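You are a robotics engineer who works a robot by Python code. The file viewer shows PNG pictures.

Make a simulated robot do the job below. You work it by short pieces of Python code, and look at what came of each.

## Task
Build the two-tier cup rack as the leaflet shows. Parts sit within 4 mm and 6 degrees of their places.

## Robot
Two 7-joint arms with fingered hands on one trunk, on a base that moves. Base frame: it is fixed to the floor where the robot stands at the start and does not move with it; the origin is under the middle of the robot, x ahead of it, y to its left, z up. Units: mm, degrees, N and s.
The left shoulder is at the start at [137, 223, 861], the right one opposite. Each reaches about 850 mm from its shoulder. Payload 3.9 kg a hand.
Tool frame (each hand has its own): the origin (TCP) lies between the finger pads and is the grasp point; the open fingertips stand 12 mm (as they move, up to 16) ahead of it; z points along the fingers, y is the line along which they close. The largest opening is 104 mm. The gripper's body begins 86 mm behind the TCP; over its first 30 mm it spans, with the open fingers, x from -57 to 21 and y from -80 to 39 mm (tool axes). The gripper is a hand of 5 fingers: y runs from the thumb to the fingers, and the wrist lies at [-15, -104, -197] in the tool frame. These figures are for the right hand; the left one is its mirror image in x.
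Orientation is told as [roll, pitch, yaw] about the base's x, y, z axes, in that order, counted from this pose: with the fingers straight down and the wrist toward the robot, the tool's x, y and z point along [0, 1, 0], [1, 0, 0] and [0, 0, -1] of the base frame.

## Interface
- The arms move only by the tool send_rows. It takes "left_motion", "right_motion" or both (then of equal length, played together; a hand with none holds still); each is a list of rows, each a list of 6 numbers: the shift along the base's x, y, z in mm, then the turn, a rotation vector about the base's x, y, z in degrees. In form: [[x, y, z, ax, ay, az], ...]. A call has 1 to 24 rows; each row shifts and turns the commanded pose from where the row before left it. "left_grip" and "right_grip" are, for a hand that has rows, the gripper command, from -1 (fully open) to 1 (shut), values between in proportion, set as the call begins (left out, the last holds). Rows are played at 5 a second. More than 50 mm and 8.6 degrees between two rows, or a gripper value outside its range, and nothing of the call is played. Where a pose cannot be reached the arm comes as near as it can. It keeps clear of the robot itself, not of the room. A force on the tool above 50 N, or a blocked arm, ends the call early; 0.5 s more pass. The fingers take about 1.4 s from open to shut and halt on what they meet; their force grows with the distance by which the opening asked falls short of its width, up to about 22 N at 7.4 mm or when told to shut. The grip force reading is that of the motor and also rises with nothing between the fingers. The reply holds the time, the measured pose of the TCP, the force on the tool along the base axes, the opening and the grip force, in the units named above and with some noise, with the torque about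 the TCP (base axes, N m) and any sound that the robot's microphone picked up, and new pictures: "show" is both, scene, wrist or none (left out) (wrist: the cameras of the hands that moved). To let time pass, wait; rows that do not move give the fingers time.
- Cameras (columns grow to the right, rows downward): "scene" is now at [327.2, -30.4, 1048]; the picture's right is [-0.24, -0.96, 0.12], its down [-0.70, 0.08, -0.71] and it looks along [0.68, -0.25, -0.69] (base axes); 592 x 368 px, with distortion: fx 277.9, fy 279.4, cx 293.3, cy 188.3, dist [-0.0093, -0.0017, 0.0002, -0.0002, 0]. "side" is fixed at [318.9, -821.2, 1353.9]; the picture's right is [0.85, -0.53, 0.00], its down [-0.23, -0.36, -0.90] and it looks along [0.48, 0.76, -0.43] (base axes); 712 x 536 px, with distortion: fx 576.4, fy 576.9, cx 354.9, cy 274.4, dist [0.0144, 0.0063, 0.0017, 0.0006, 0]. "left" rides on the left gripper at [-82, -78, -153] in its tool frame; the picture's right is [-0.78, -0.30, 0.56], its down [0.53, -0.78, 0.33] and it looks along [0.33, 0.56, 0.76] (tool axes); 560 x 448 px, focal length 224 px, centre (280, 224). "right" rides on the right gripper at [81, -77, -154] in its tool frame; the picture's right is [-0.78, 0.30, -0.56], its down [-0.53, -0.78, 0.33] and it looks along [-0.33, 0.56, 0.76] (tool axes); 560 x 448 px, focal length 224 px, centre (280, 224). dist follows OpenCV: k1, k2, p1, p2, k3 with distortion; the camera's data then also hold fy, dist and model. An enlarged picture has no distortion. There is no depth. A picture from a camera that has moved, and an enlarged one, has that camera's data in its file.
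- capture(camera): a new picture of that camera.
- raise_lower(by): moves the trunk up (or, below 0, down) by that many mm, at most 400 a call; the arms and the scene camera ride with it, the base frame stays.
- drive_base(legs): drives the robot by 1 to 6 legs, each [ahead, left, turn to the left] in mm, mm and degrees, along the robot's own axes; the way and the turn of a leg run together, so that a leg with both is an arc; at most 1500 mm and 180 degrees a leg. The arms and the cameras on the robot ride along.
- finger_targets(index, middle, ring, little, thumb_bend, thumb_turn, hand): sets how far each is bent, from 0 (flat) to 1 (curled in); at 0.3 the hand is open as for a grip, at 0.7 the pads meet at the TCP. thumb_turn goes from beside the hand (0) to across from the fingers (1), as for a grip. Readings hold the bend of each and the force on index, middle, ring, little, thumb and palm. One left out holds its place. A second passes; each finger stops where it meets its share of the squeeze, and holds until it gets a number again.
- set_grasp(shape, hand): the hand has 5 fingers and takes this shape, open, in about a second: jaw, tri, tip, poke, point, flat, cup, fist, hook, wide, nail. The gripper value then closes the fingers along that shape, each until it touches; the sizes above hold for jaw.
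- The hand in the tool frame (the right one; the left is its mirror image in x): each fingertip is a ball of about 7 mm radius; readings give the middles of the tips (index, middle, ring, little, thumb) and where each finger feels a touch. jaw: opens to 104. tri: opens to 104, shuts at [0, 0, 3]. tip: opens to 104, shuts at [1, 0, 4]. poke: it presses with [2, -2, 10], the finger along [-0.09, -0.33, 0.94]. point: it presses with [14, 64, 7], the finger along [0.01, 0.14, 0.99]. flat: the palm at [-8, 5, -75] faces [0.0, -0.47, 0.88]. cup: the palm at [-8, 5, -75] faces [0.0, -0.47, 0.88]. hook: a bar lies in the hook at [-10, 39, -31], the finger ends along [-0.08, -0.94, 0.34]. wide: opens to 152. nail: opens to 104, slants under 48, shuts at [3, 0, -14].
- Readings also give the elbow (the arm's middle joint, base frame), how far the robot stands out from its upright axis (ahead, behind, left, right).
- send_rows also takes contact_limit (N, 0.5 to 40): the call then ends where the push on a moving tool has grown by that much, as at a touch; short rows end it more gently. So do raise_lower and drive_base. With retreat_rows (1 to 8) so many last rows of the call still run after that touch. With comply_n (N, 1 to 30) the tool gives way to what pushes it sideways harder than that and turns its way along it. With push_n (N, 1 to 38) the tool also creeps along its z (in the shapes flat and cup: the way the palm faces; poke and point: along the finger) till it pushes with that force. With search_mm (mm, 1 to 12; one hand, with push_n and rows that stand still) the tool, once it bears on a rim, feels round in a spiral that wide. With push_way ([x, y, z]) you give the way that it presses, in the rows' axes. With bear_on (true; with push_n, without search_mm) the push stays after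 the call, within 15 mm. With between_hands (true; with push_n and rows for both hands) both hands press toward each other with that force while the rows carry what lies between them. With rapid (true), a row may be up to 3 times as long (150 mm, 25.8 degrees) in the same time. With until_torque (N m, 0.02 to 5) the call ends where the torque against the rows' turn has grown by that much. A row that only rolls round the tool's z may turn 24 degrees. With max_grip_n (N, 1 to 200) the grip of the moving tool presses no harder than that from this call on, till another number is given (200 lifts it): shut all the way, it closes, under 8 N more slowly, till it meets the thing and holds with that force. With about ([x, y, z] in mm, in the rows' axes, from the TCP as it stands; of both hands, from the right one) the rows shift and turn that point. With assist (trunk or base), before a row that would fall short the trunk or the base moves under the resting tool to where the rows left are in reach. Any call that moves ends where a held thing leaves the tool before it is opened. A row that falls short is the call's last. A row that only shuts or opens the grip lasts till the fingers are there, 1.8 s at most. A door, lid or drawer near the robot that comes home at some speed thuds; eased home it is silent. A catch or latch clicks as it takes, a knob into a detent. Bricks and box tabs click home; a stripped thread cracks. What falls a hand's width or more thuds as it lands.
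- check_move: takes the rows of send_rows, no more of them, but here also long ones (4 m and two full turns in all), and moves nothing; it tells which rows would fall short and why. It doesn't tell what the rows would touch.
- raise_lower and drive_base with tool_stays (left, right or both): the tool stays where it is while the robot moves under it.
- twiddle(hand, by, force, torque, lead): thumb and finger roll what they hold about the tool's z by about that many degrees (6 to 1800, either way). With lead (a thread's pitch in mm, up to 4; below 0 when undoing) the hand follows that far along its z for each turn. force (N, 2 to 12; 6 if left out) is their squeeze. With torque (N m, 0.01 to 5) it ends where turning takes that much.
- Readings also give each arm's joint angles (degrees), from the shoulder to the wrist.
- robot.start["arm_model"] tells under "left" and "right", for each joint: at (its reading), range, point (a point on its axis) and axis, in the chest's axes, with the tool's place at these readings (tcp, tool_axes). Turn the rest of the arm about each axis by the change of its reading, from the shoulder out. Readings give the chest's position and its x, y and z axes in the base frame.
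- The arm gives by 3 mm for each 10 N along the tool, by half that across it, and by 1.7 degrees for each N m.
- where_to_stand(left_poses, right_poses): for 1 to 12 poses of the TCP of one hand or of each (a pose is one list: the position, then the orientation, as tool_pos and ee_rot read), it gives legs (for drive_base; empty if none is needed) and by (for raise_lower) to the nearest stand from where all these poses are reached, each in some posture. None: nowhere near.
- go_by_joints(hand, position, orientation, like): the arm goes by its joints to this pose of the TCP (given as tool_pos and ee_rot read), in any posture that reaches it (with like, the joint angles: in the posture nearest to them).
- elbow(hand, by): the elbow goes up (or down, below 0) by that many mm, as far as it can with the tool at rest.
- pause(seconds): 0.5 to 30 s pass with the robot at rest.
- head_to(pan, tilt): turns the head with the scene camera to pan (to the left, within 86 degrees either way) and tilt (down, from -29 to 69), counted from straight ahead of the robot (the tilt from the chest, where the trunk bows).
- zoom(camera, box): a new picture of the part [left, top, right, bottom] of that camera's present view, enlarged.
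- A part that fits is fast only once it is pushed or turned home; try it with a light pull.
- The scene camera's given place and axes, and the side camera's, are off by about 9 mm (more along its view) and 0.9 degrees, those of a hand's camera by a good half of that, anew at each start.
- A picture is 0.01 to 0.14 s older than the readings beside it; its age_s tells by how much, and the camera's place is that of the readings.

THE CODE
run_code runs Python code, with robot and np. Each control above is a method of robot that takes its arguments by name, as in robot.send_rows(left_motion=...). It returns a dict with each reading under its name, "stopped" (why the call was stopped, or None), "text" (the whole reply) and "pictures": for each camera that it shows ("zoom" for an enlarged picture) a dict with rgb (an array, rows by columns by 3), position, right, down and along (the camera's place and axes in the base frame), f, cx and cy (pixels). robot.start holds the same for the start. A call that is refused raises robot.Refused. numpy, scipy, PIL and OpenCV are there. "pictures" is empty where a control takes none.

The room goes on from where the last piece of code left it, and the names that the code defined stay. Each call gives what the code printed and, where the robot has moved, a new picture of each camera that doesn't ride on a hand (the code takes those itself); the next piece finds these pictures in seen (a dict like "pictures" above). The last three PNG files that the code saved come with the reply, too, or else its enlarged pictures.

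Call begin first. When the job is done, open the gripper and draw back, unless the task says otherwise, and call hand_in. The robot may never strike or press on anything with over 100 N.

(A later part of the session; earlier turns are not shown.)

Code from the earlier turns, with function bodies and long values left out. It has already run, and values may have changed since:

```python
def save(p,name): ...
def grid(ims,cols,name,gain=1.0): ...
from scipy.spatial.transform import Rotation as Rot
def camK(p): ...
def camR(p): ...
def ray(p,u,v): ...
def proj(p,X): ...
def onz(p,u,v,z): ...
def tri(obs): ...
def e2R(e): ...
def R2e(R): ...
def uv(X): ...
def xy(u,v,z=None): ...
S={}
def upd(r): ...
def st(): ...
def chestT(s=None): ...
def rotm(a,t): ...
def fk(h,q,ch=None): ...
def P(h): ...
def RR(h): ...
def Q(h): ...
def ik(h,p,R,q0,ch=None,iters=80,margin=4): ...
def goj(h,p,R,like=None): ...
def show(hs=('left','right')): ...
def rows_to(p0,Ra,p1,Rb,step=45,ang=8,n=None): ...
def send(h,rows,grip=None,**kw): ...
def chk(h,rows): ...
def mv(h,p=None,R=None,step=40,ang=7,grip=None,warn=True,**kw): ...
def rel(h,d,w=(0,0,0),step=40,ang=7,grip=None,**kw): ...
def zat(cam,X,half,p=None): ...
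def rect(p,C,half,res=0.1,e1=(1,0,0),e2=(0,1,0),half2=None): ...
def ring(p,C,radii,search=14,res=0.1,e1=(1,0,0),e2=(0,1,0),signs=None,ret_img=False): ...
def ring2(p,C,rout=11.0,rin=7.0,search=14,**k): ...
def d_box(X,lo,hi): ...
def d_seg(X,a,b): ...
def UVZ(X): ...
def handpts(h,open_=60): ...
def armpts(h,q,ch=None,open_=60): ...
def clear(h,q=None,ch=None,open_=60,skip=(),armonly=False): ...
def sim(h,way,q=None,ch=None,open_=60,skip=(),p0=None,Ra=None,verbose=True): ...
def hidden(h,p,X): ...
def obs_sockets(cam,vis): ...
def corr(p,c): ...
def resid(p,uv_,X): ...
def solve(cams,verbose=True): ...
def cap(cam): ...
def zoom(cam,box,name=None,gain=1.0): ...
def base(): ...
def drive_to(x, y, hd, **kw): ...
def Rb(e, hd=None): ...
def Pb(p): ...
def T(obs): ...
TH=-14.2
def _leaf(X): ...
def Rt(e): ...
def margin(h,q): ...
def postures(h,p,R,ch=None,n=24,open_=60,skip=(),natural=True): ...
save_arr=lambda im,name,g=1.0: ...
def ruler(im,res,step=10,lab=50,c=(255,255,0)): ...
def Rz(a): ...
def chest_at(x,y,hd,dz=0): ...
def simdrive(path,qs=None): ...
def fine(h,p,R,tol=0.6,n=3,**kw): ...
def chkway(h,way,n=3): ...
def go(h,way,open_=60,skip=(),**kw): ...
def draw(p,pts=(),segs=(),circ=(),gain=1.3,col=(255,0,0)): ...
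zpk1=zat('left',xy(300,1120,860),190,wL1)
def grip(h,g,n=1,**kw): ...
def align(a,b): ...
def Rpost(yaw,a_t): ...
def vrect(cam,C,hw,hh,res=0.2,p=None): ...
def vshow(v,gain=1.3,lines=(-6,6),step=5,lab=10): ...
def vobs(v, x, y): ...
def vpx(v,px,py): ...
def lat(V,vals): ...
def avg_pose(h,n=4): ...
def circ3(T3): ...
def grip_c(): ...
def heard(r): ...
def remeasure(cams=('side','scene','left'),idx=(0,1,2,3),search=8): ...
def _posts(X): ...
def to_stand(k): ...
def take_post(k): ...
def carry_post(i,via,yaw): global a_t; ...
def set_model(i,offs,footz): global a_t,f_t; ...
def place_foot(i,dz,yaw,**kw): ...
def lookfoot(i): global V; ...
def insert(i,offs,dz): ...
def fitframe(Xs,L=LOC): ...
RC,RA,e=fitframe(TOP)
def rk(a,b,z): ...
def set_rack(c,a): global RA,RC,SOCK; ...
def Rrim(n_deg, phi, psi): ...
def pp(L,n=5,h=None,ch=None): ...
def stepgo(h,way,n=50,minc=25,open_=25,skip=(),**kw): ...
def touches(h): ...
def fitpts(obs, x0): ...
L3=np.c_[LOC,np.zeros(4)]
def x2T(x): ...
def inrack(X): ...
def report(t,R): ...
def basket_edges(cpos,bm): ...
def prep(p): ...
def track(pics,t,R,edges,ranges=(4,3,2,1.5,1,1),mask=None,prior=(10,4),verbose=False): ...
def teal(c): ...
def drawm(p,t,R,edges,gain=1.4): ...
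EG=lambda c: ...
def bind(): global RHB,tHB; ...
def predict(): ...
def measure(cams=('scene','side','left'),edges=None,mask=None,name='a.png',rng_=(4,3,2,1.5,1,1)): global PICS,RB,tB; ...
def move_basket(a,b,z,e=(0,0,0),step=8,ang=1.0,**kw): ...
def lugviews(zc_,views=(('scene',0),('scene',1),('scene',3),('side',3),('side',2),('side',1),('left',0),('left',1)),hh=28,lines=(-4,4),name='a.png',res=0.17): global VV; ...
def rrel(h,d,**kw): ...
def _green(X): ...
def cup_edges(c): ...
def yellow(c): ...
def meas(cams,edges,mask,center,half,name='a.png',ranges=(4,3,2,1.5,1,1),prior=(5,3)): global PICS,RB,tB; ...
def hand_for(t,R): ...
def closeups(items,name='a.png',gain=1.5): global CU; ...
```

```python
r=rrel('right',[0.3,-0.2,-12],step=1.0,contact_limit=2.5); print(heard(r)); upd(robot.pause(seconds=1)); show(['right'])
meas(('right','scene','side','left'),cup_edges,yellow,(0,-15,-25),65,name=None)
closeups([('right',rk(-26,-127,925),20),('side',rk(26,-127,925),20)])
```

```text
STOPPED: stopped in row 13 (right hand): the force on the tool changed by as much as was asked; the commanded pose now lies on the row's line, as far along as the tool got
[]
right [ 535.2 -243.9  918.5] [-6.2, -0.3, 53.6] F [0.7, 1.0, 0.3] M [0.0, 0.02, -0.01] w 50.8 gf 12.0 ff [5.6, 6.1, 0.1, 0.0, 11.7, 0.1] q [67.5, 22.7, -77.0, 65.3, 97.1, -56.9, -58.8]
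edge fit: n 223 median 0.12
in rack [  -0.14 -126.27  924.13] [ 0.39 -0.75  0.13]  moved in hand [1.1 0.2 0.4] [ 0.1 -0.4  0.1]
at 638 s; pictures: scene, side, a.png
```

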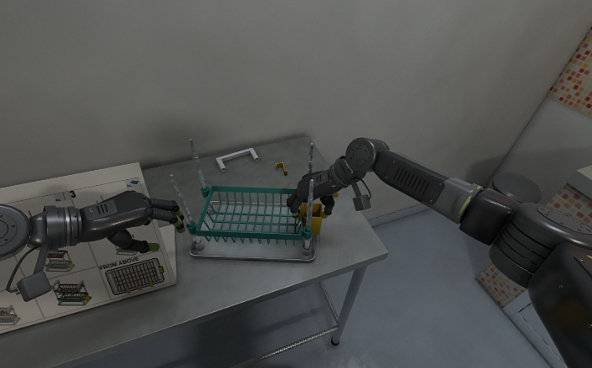

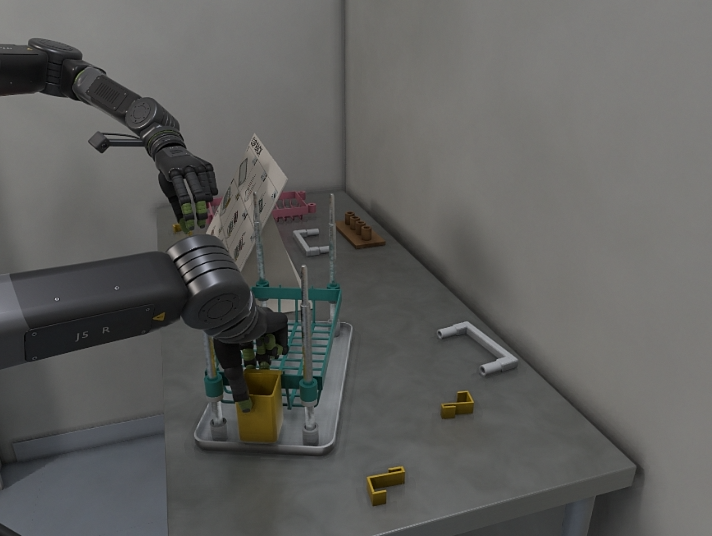

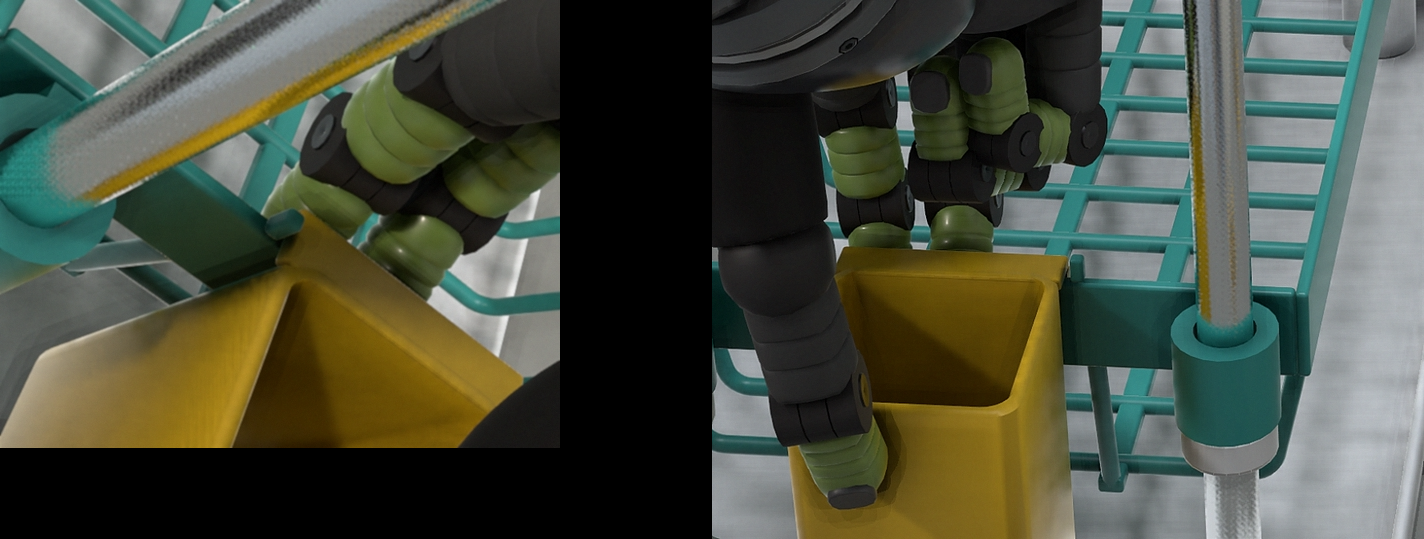

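```python
r=grip('right',-0.15); print(heard(r)); r=grip('right',-0.4); print(heard(r)); st()
rel('right',[0,0,45],step=6,contact_limit=2)
rrel('right',[0,-110,30],step=12,contact_limit=2)
mv('right',rk(-60,-330,1170),Rb([0,-15,50],RA),warn=False)
stepgo('left',[(rk(-200,130,1200),Rb([0,-20,-30],RA))],n=100,open_=28)
st()
tB,RB=rk(0,-126.5,924),Rz(RA); bind()
meas(('scene','side','left'),cup_edges,yellow,(0,-15,-25),65)
```

```text
[]
[]
 at [  48.  512. 1201.] elbow [-166.  922. 1271.] q [ 75.  91. -54. 137.  88. -49.  21.] {}
edge fit: n 238 median 0.19
in rack [  -0.48 -125.99  923.55] [ 2.28 -0.34  0.25]  moved in hand [-0.1  0.7 -0.4] [ 1.6 -1.6  0.3]
at 653 s; pictures: scene, side, a.png
```

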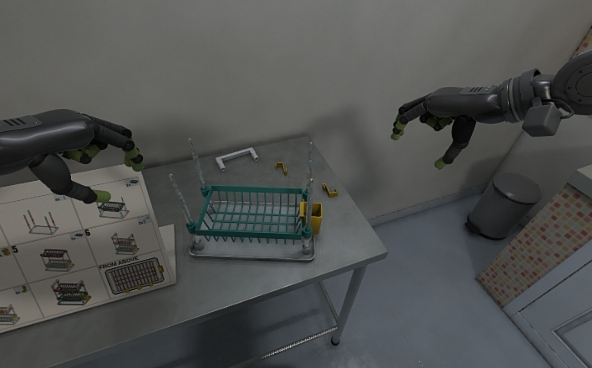

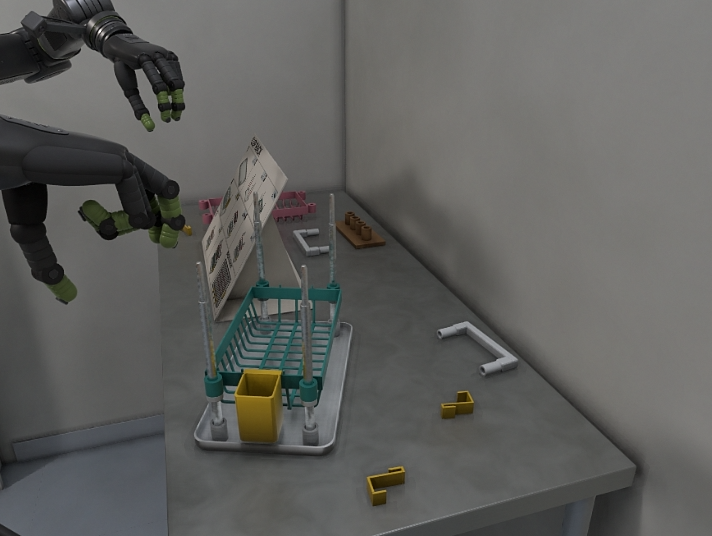

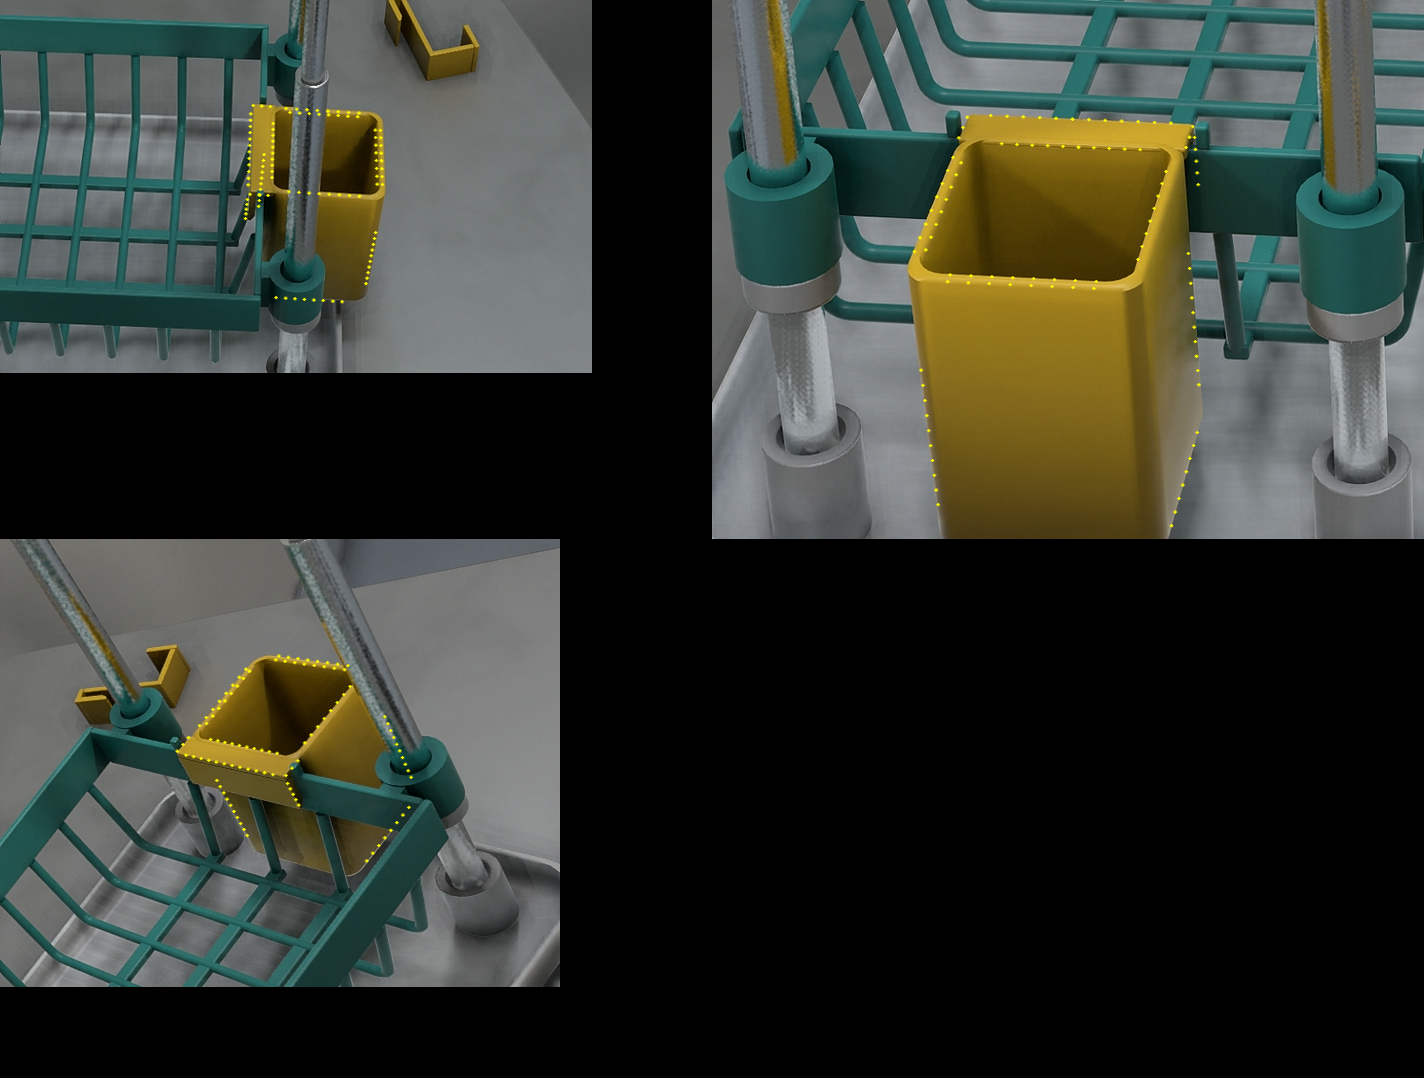

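```python
def pink(c): return ((c[...,0]>1.3*c[...,1]+2)&(c[...,2]>1.03*c[...,1])).astype(np.float32)
# far lugs from the left-hand view and the side view
zs_=zat('side',xy(260,1115,850),110)
grid([zpk1['rgb'],zs_['rgb']],2,'a.png',1.4)
for z_ in(860,870):
    print(z_,uv(onz(zpk1,715-560,241,z_)),uv(onz(zpk1,847-560,189,z_)))
L=postures('left',Pb([540,200,1230]),Rb([0,-25,0]),n=30)
for o in sorted(L,key=lambda o:o[0][1])[:5]: print(o[0].round(0),o[1],Rz(-base()[2])@(fk('left',o[0])[2][3]-np.r_[base()[:2],0]))
show()
```

```text
860 [ 412.66 1181.88  860.  ] [ 412.15 1056.62  860.  ]
870 [ 412.22 1175.38  870.  ] [ 411.72 1052.82  870.  ]
[  53.  -17.   10.  115.  -15. -103.  -17.] 5.95530397647067 [ 268.06  134.42 1087.98]
[  52.   -7.    2.  115.   -6. -105.   -5.] 10.347779290868473 [ 273.41  189.77 1075.9 ]
[  52.    7.   -8.  115.    6. -105.   10.] 10.28795533482591 [ 275.16  264.78 1078.57]
[  55.   18.  -16.  115.   15. -102.   22.] 12.538384166458371 [ 272.01  323.51 1096.33]
[ 147.   37. -144.  115. -128.   43.  -83.] 3.0 [ 164.75  414.31 1479.5 ]
left [ 549.8   93.7 1201.1] [-0.2, -20.3, -66.9] F [-1.0, 0.6, 1.2] M [0.03, -0.01, -0.03] w 43.3 gf 0.0 ff [0.1, 0.1, 0.0, 0.0, 0.0, 0.0] q [75.0, 91.0, -54.0, 137.2, 87.9, -49.0, 21.0]
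right [ 387.8 -358.  1169.2] [-0.2, -14.8, 13.1] F [-0.1, -0.5, 0.5] M [0.06, -0.02, 0.03] w 71.2 gf 0.1 ff [0.0, 0.0, 0.1, 0.0, 0.0, 0.0] q [80.7, 64.8, -65.3, 105.7, 97.7, -55.3, -9.2]
at 653 s; pictures: a.png
```

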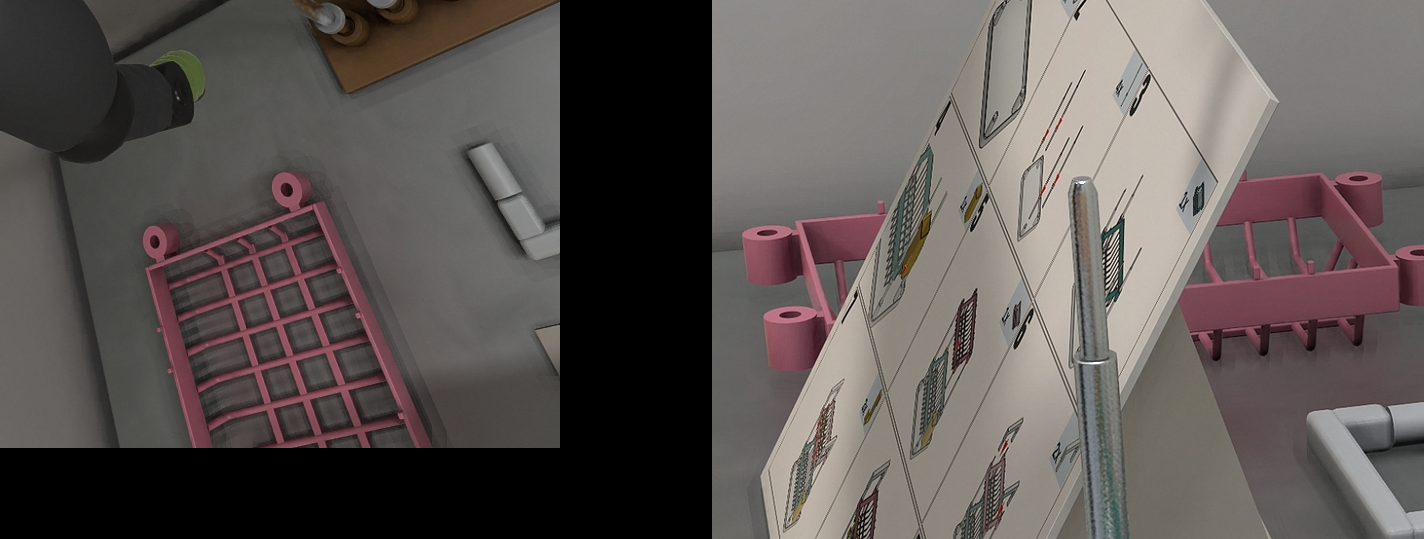

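```python
mv('right',Pb([480,-300,1220]),Rb([0,-20,10]),warn=False)
mv('left',P('left')+[0,0,50],RR('left'),warn=False)
simdrive([(*xy(-560,480),RA),(*xy(-560,480),TH+10)])
drive_to(*xy(-560,480),base()[2]); drive_to(*xy(-560,480),TH+10)
mv('left',Pb([540,210,1220]),Rb([0,-25,0]),warn=False)
q,e=ik('left',Pb([560,210,1200]),Rb([0,-25,0]),[54,15,-14,112,12,-100,18]); print(q,e)
goj('left',Pb([560,210,1200]),Rb([0,-25,0]),q)
upd(robot.set_grasp(shape='jaw',hand='left')); grip('left',0.3,max_grip_n=200)
show(); print(S['stands out'])
standP=(*xy(-450,780),TH+12)
simdrive([standP])
RPk=Rrim(TH,25,0); PPk=xy(142,1117,853)
ch=chest_at(*standP); pp(postures('left',PPk,RPk,ch,n=16,open_=25),5,'left',ch)
```

```text
drive clearance {}
base [-45.8 216.1 -35. ] uv [-559.78  484.59] out [541.0, 313.0, 618.0, 608.0]
base [-48.9 212.1  -3.9] uv [-561.8   479.95] out [542.0, 313.0, 619.0, 607.0]
[ 48.84  16.51 -12.4  113.4   12.93 -96.46  17.6 ] 2.9726787028130885e-05
left [ 523.1  383.6 1199.4] [0.0, -25.1, -4.1] F [0.5, -0.2, -0.4] M [0.03, -0.01, 0.0] w 37.1 gf 0.1 ff [0.1, 0.0, 0.0, 0.0, 0.1, 0.0] q [77.5, 50.1, -59.9, 113.8, 37.9, -77.4, 56.8]
right [ 413.2 -123.9 1219. ] [-0.1, -20.3, 6.4] F [0.1, 0.1, 0.5] M [-0.01, -0.01, -0.01] w 71.2 gf 0.1 ff [0.1, 0.0, 0.0, 0.1, 0.1, 0.1] q [85.2, 75.7, -62.9, 119.8, 67.1, -62.7, 38.0]
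[605.0, 314.0, 539.0, 609.0]
drive clearance {('left', 'wallL'): (-27, 4)}
   [ 27.  10.  -8.  68.  25. -33. -14.] margin 33 clear 81 table ('elbow', [-336.0, 1086.0, 983.0])
   [ 34.  25. -36.  68.  21. -26.  18.] margin 48 clear 81 table ('elbow', [-336.0, 1162.0, 1018.0])
   [ 39.  30. -49.  68.  17. -24.  34.] margin 53 clear 68 wallL ('elbow', [-329.0, 1187.0, 1041.0])
   [ 28.  -2.   9.  68.  23. -38. -33.] margin 21 clear 81 table ('elbow', [-321.0, 1031.0, 979.0])
   [ 43.  32. -58.  68.  13. -23.  46.] margin 55 clear 55 wallL ('elbow', [-323.0, 1200.0, 1058.0])
at 668 s; pictures: scene, side
```

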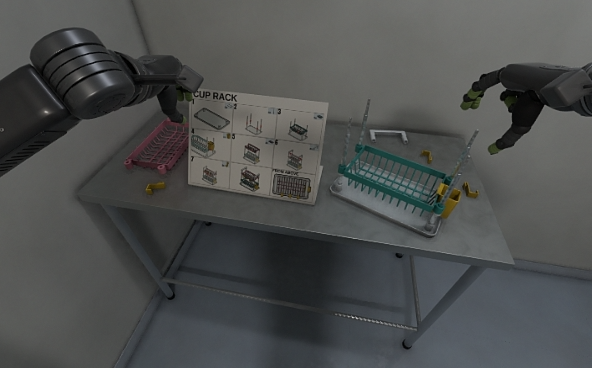

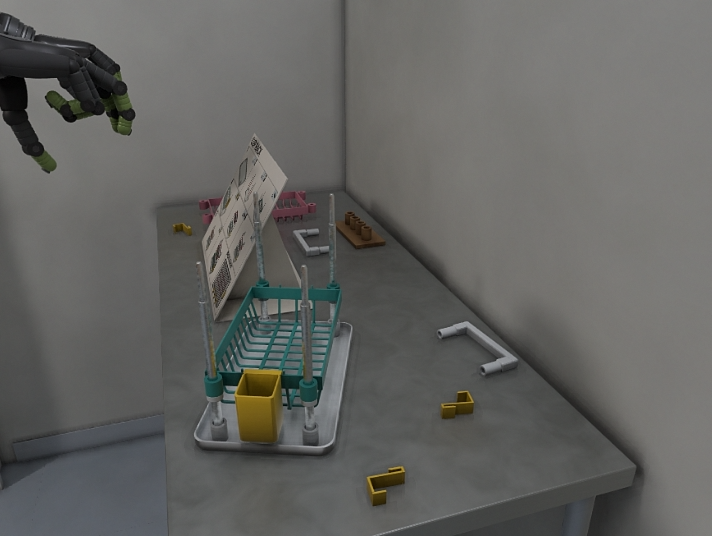

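```python
print(S['left_elbow'])
r=upd(robot.elbow(hand='left',by=-125)); st(); print(S['left_elbow'],S['stands out'],Q('left'))
if simdrive([standP])>70:
    drive_to(*standP); r=upd(robot.head_to(pan=20,tilt=48)); st()
    print(clear('left',open_=25))
```

```text
[210.6, 659.4, 1225.4]
[229.2, 563.6, 1098.9] [606.0, 313.0, 442.0, 609.0] [ 52.8  27.8 -22.2 113.8  21.5 -93.   29.6]
drive clearance {('left', 'wallL'): (61, 4)}
at 670 s; pictures: scene, side
```

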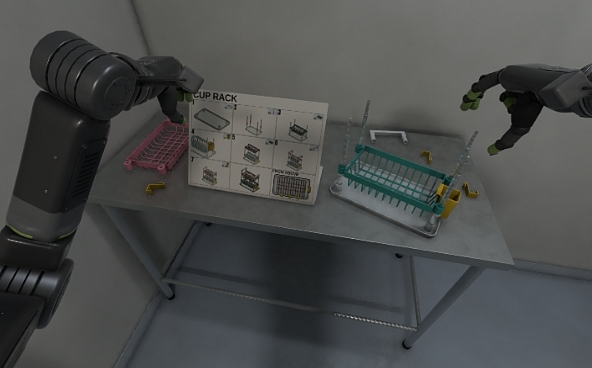

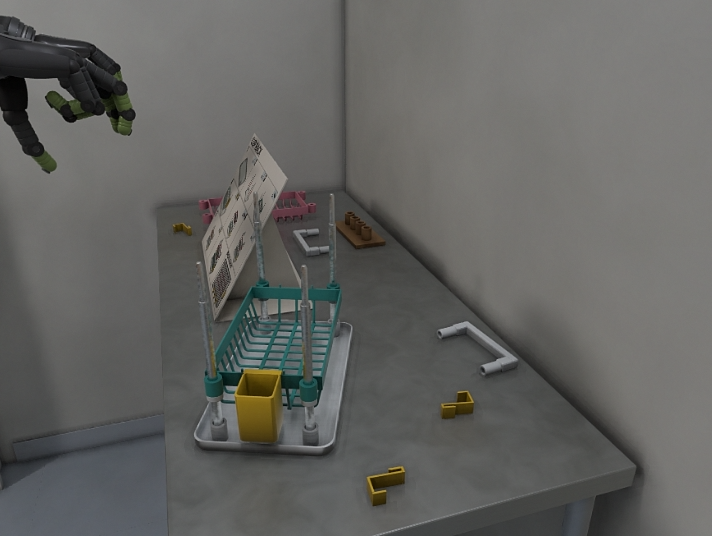

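```python
standP=(*xy(-440,730),TH+12)
if simdrive([standP])>70:
    drive_to(*standP); r=upd(robot.head_to(pan=20,tilt=48)); st()
    way=[(xy(100,1100,1060),RPk),(PPk-90*RPk[:,2],RPk)]
    sim('left',way+[(PPk,RPk)],open_=25)
    if chkway('left',way+[(PPk,RPk)]): stepgo('left',way,n=60,minc=40)
st()
HOLD='left'; BMP=dict(rin=4.7,rout=11.5,A=77.8,B=128.3,h=21,hl=21,t=3); EP=lambda c:basket_edges(c,BMP)
tB,RB=xy(269,1117,864),Rz(TH+90); bind()
measure(cams=('scene','side','left'),edges=EP,mask=pink,rng_=(8,6,4,3,2,1.5,1,1))
print(uv(tB),Rot.from_matrix(Rz(-TH-90)@RB).as_euler('xyz',degrees=True))
```

```text
drive clearance {('left', 'wallL'): (111, 4), ('right', 'posts'): (149, 25)}
base [134.1 422.8  -2.7] uv [-436.08  729.1 ] out [607.0, 312.0, 443.0, 608.0]
sim left err 0.0 q [ 30.  26. -26.  67.  35. -26.  -0.] {'table': (10, 27), 'wallL': (90, 4)}
check: every row is in reach
 at [  98. 1099. 1059.] elbow [-342. 1166. 1050.] q [ 34.  35. -18. 102.  33. -61.  14.] {}
 at [ 102. 1117.  935.] elbow [-376. 1145. 1014.] q [ 24.  33. -19.  90.  32. -41.   8.] {}
edge fit: n 819 median 0.25
basket in rack frame [-227.38  775.49  859.55] roll(a) pitch(b) yaw [  0.26  -0.05 112.57]
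  lug bottoms off [[-272.9, 521.2, 838.1], [-444.8, 635.9, 838.3], [-182.0, 1029.7, 836.9], [-10.1, 915.0, 836.8]]
  moved in hand [ 3.3  1.4 -4.5] [ 0.12  0.24 -0.11]
[ 271.83 1119.13  859.55] [ 0.26 -0.05 -0.11]
at 680 s; pictures: scene, side, a.png
```

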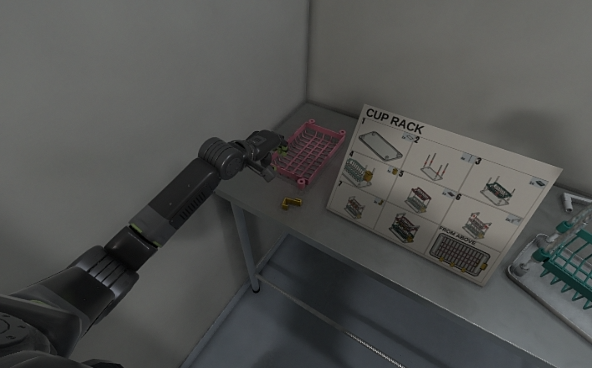

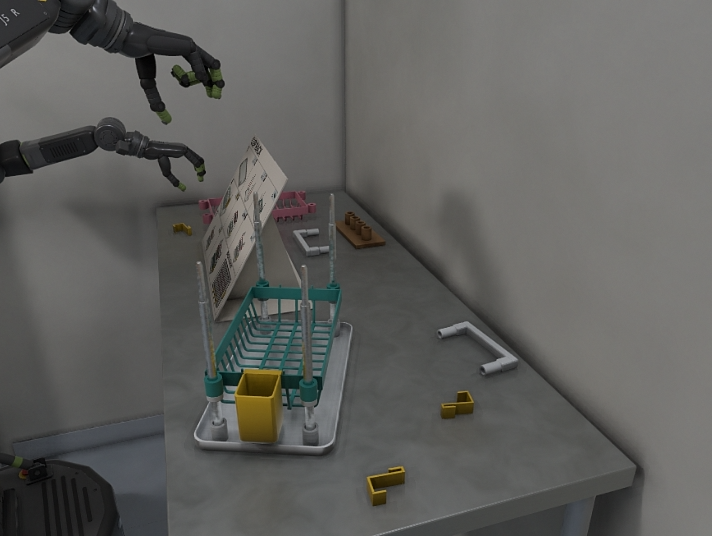

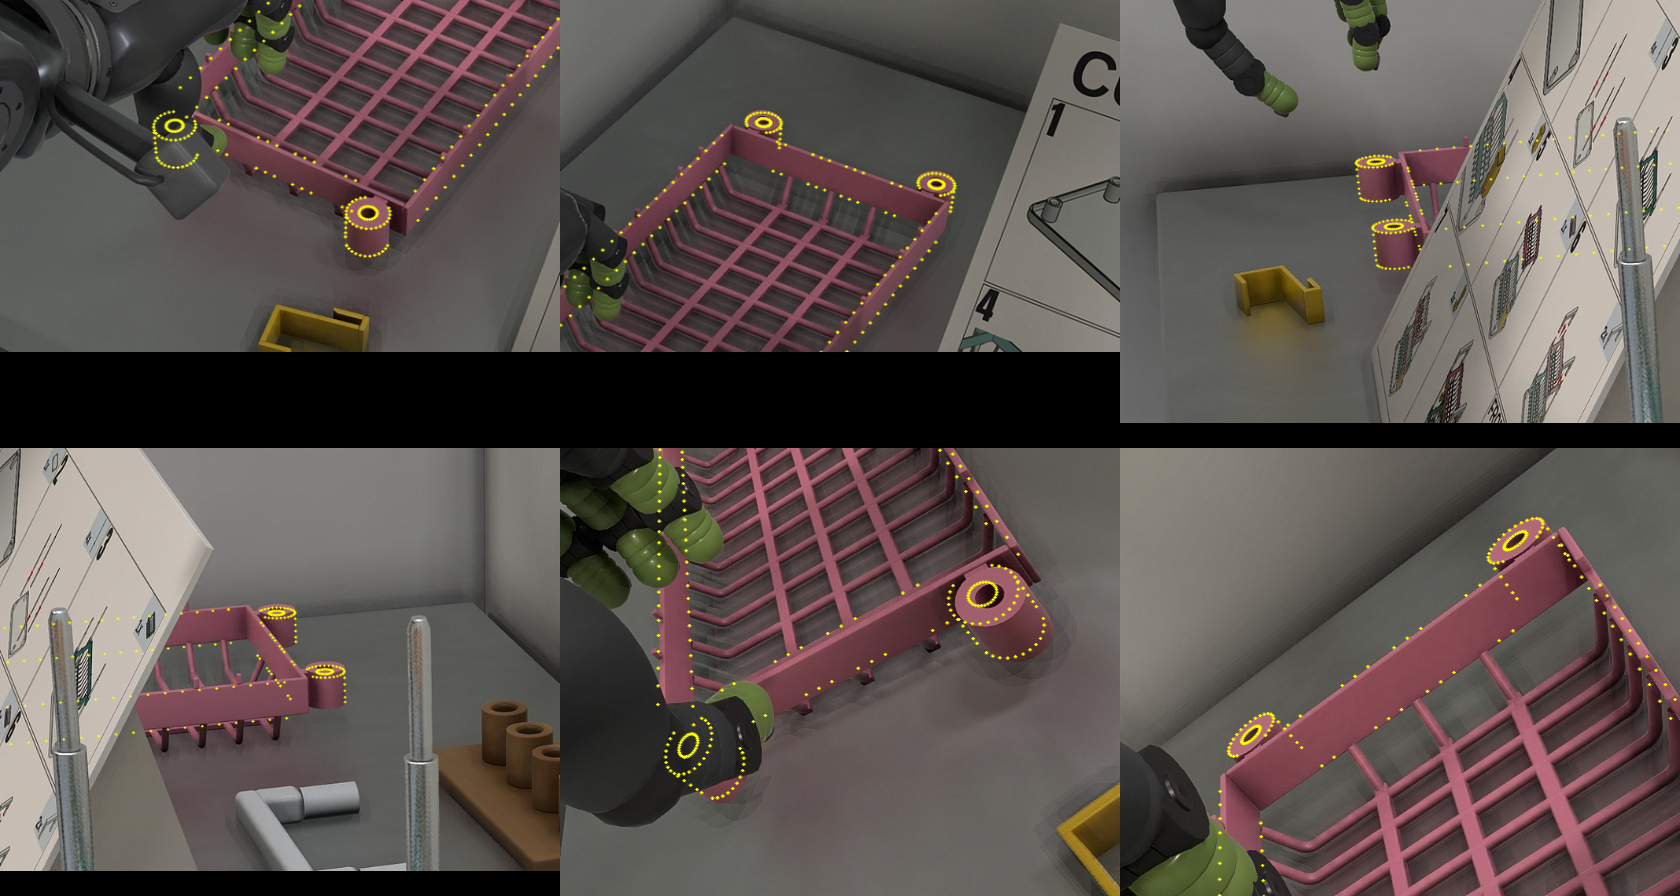

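```python
RPk=Rrim(TH-0.1,27,0); PPk=xy(145,1119.3,850)-3.5*RPk[:,2]
stepgo('left',[(PPk-40*RPk[:,2],RPk)],n=60,minc=5,step=12)
fine('left',PPk-40*RPk[:,2],RPk,tol=1.0,n=1)
stepgo('left',[(PPk,RPk)],n=60,minc=2,step=8,contact_limit=3); fine('left',PPk,RPk,tol=1.0,n=1); print(P('left')-PPk)
tB,RB=xy(271.8,1119.1,860),Rz(TH+90-0.1)
grip('left',0.7); grip('left',1.0,n=2); st(); show(['left']); print(touches('left')); bind()
rel('left',[0,0,16],step=3); upd(robot.pause(seconds=1.5)); show(['left']); print(touches('left'))
measure(cams=('scene','side','left'),edges=EP,mask=pink,rng_=(12,8,6,4,3,2,1.5,1,1))
print(uv(tB),Rot.from_matrix(Rz(-TH-90)@RB).as_euler('xyz',degrees=True))
```

```text
at [ 126. 1119.  888.] elbow [-358. 1134. 1013.] q [ 26.  30. -23.  78.  33. -30.   3.] {'table': (44, 27)}
 at [ 143. 1121.  853.] elbow [-340. 1123. 1014.] q [ 29.  27. -26.  68.  36. -23.  -1.] {'table': (9, 27)}
[-0.9  -0.22 -0.72]
left [790.8 658.8 851.9] [-0.3, -27.0, -14.1] F [-0.7, -0.1, -0.6] M [0.03, 0.12, 0.0] w 0.0 gf 22.3 ff [14.5, 5.5, 1.2, 0.0, 20.9, 0.1] q [29.4, 27.0, -26.2, 67.5, 36.3, -22.9, -1.2]
[[145.4, 1112.7, 853.6], [140.8, 1127.8, 849.7], [137.8, 1145.4, 852.0], None, [140.4, 1117.1, 846.2]]
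left [791.1 658.6 869.3] [-0.3, -26.9, -14.1] F [-0.2, -0.2, -1.4] M [-0.01, 0.16, -0.01] w 0.0 gf 22.1 ff [15.6, 5.5, 2.4, 0.3, 23.5, 0.0] q [29.4, 27.5, -25.0, 70.6, 35.0, -26.1, 0.2]
[[144.1, 1111.6, 870.2], [142.0, 1128.3, 867.3], [138.3, 1144.4, 869.5], [136.9, 1159.5, 878.8], [139.7, 1117.9, 862.9]]
edge fit: n 420 median 0.4
basket in rack frame [-234.52  779.45  881.34] roll(a) pitch(b) yaw [  0.48   5.65 115.42]
  lug bottoms off [[-273.7, 518.3, 866.7], [-451.0, 629.9, 854.5], [-193.8, 1036.5, 852.1], [-16.6, 924.9, 864.4]]
  moved in hand [-3.6  7.7  4.2] [-5.43  1.63  2.83]
[ 266.76 1125.54  881.34] [0.48 5.65 2.75]
at 694 s; pictures: scene, side, a.png
```

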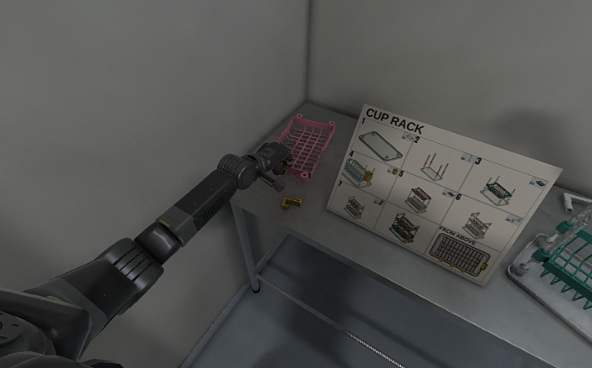

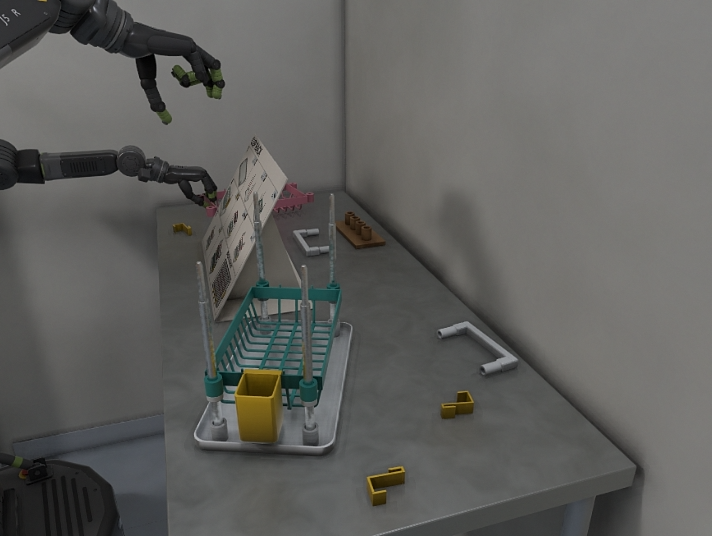

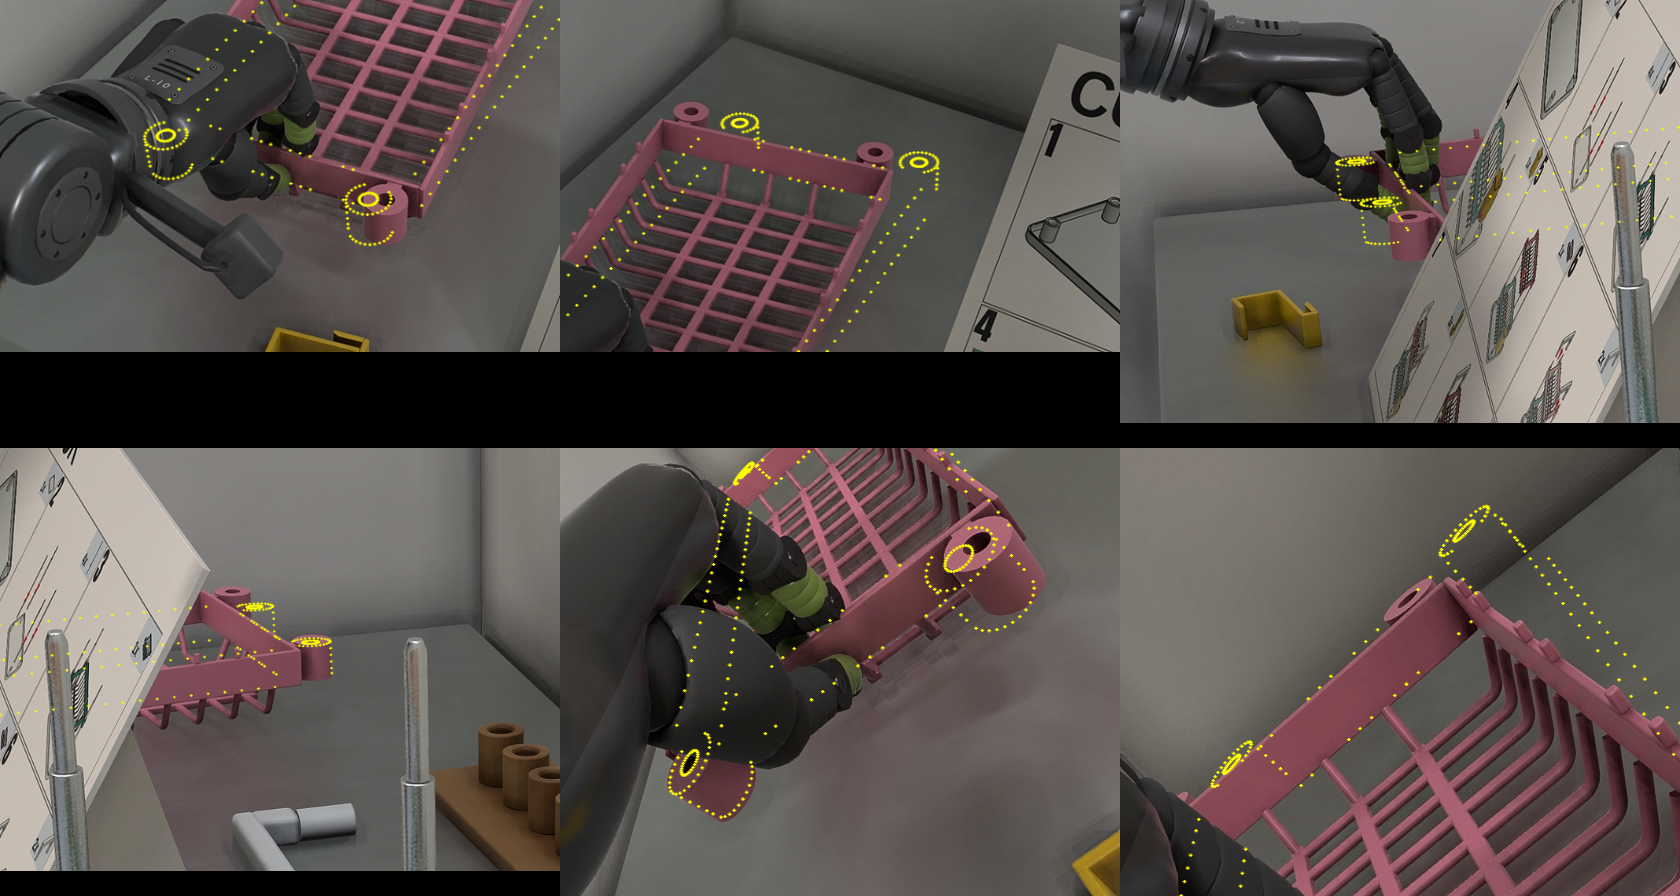

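```python
k1=592/560;k2=712/560
x,e=fitpts([(PICS[0],384*k1,195*k1,L3[0]),(PICS[1],131*k1,111*k1,L3[2]),(PICS[1],315*k1,152*k1,L3[3]),(PICS[2],289*k2,217*k2,L3[0]),(PICS[3],232*k2,143*k2,L3[2]),(PICS[3],315*k2,193*k2,L3[3])],np.r_[tB,0,0,TH+100])
tB,RB=x2T(x); print(e); bind()
measure(cams=('scene','side','left'),edges=EP,mask=pink)
print(uv(tB),Rot.from_matrix(Rz(-TH-90)@RB).as_euler('xyz',degrees=True))
upd(robot.pause(seconds=3)); measure(cams=('scene','side','left'),edges=EP,mask=pink,name=None); show(['left'])
```

```text
1.2213800450348349
edge fit: n 840 median 0.24
basket in rack frame [-237.49  793.12  878.04] roll(a) pitch(b) yaw [  0.58   0.53 122.94]
  lug bottoms off [[-261.1, 521.1, 858.0], [-452.9, 625.3, 856.9], [-214.0, 1064.6, 854.0], [-22.3, 960.4, 855.2]]
  moved in hand [-1.8 -1.2  0.4] [-0.26 -0.21  0.24]
[ 269.29 1139.3   878.04] [ 0.58  0.53 10.26]
edge fit: n 839 median 0.21
basket in rack frame [-238.48  794.85  878.48] roll(a) pitch(b) yaw [  0.54   0.13 123.6 ]
  lug bottoms off [[-260.7, 521.9, 858.0], [-453.6, 625.4, 857.7], [-216.6, 1067.5, 855.0], [-23.6, 964.0, 855.3]]
  moved in hand [0.2 1.9 0.4] [ 0.39 -0.06  0.66]
left [791.1 658.7 869.3] [-0.3, -26.9, -14.1] F [0.0, 0.2, -1.3] M [0.01, 0.13, -0.02] w 0.0 gf 22.0 ff [15.7, 5.8, 2.8, 0.1, 24.4, 0.0] q [29.4, 27.5, -25.0, 70.6, 35.0, -26.1, 0.2]
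at 697 s; pictures: scene, side, a.png
```

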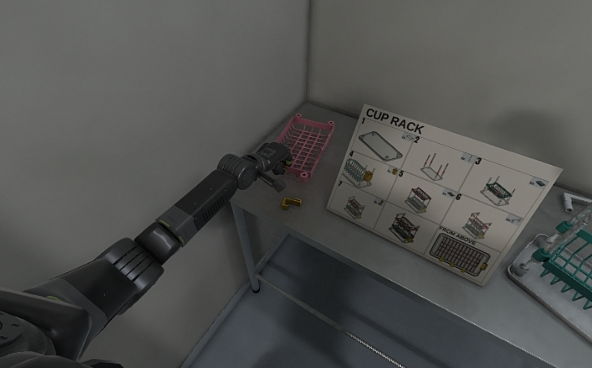

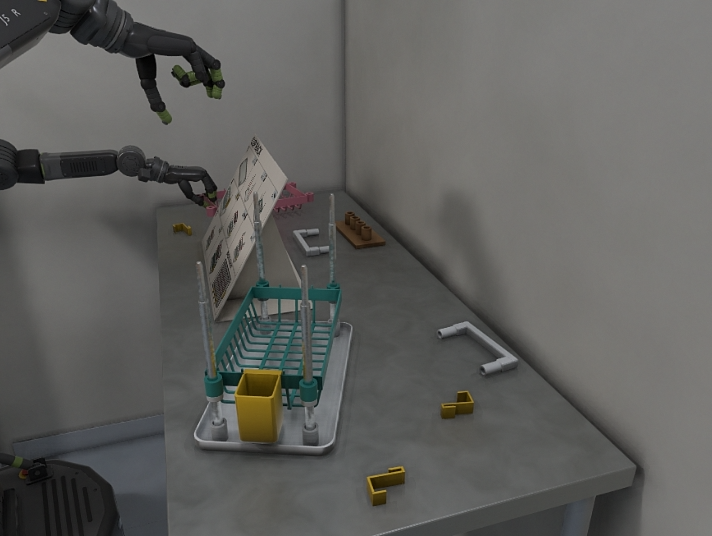

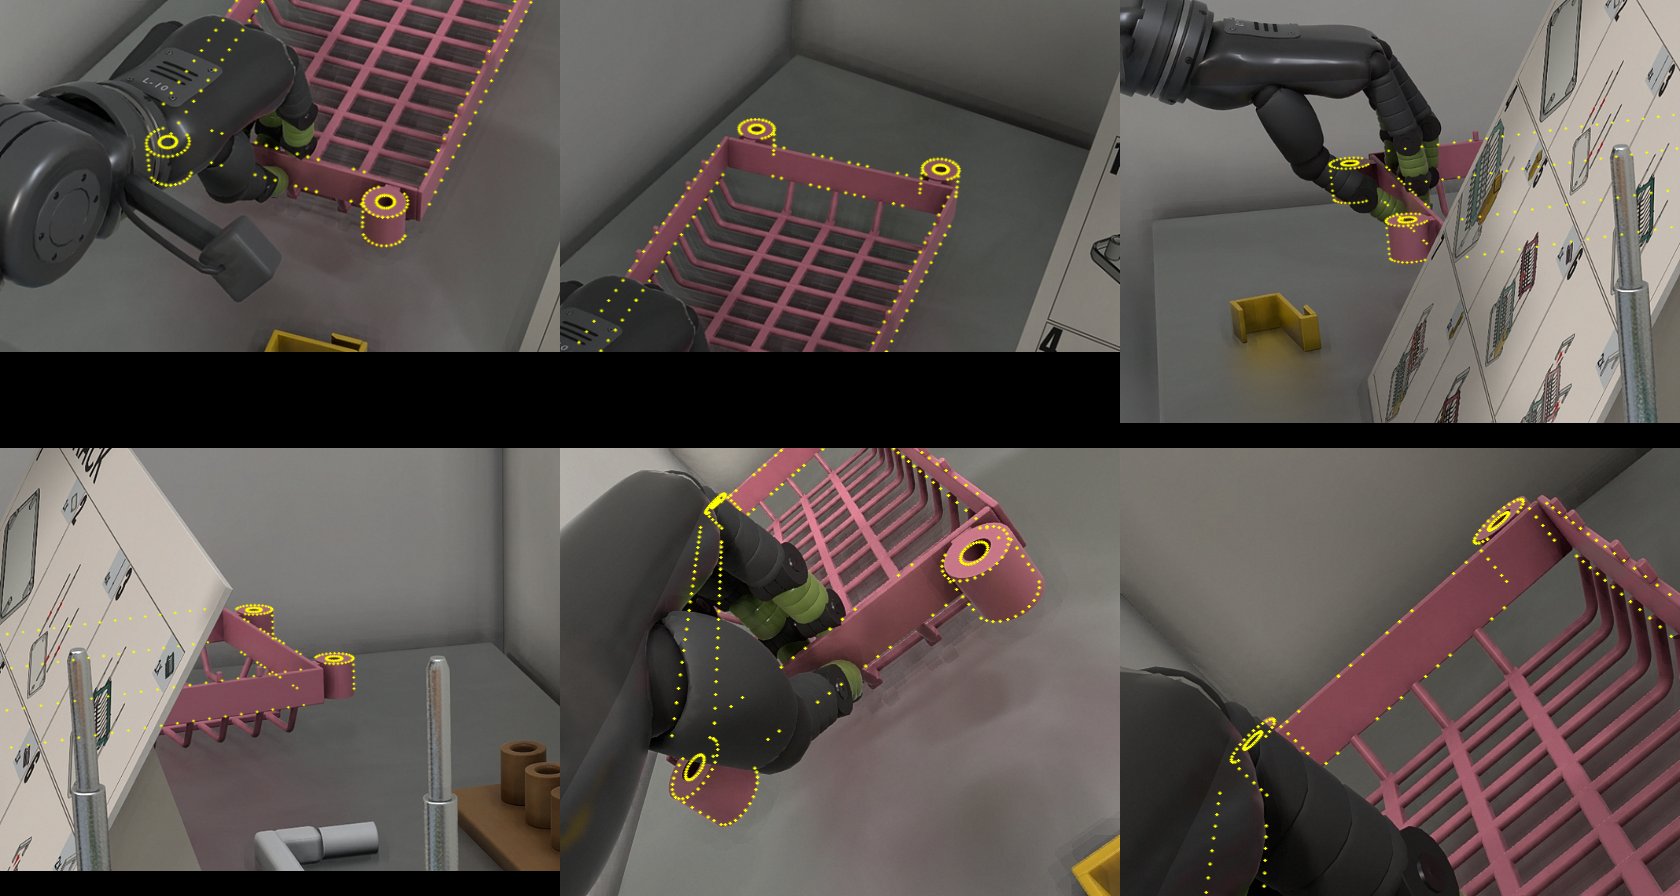

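```python
Rl=Rrim(TH-10,27,0)
stepgo('left',[(xy(135,1110,950),Rl),(xy(110,1090,1215),Rl)],n=70,step=14,ang=3,open_=10,minc=30)
upd(robot.pause(seconds=1)); show(['left']); print(touches('left'))
r=upd(robot.head_to(pan=20,tilt=25)); st()
measure(cams=('scene','left'),edges=EP,mask=pink,rng_=(6,4,3,2,1.5,1,1))
print(uv(tB),Rot.from_matrix(Rz(-TH-90)@RB).as_euler('xyz',degrees=True))
standQ=(*xy(-330,600),TH-45)
simdrive([(*xy(-460,620),base()[2]),(*xy(-460,620),TH-45),standQ])
```

```text
at [ 136. 1112.  950.] elbow [-346. 1176. 1056.] q [ 35.  38. -30.  80.  54. -33.  -8.] {'wallL': (81, 4)}
 at [ 109. 1088. 1215.] elbow [-295. 1204. 1150.] q [ 59.  42. -26.  97.  55. -68.   9.] {'wallL': (51, 4)}
left [ 750.2  637.9 1216. ] [0.1, -27.1, -24.8] F [-0.2, -0.2, -1.0] M [0.02, 0.13, 0.04] w 0.0 gf 21.9 ff [14.2, 5.2, 3.1, 0.0, 22.6, 0.0] q [59.1, 41.6, -25.9, 96.9, 55.1, -68.2, 8.7]
[[109.8, 1082.7, 1215.2], [109.4, 1098.5, 1214.1], [109.8, 1117.1, 1215.9], None, [106.0, 1090.6, 1210.3]]
edge fit: n 530 median 0.22
basket in rack frame [-250.19  732.98 1222.74] roll(a) pitch(b) yaw [  1.85  -1.51 113.81]
  lug bottoms off [[-294.0, 476.6, 1203.7], [-468.3, 590.2, 1207.0], [-208.2, 989.8, 1197.8], [-33.8, 876.3, 1194.5]]
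  moved in hand [-1.7  1.5 -3. ] [1.66 1.22 0.76]
[ 234.39 1088.7  1222.74] [ 1.85 -1.51  1.14]
drive clearance {('left', 'wallL'): (51, 4), ('left', 'leaflet'): (50, 4), ('left', 'posts'): (95, 27), ('right', 'posts'): (142, 24)}
at 708 s; pictures: scene, side, a.png
```

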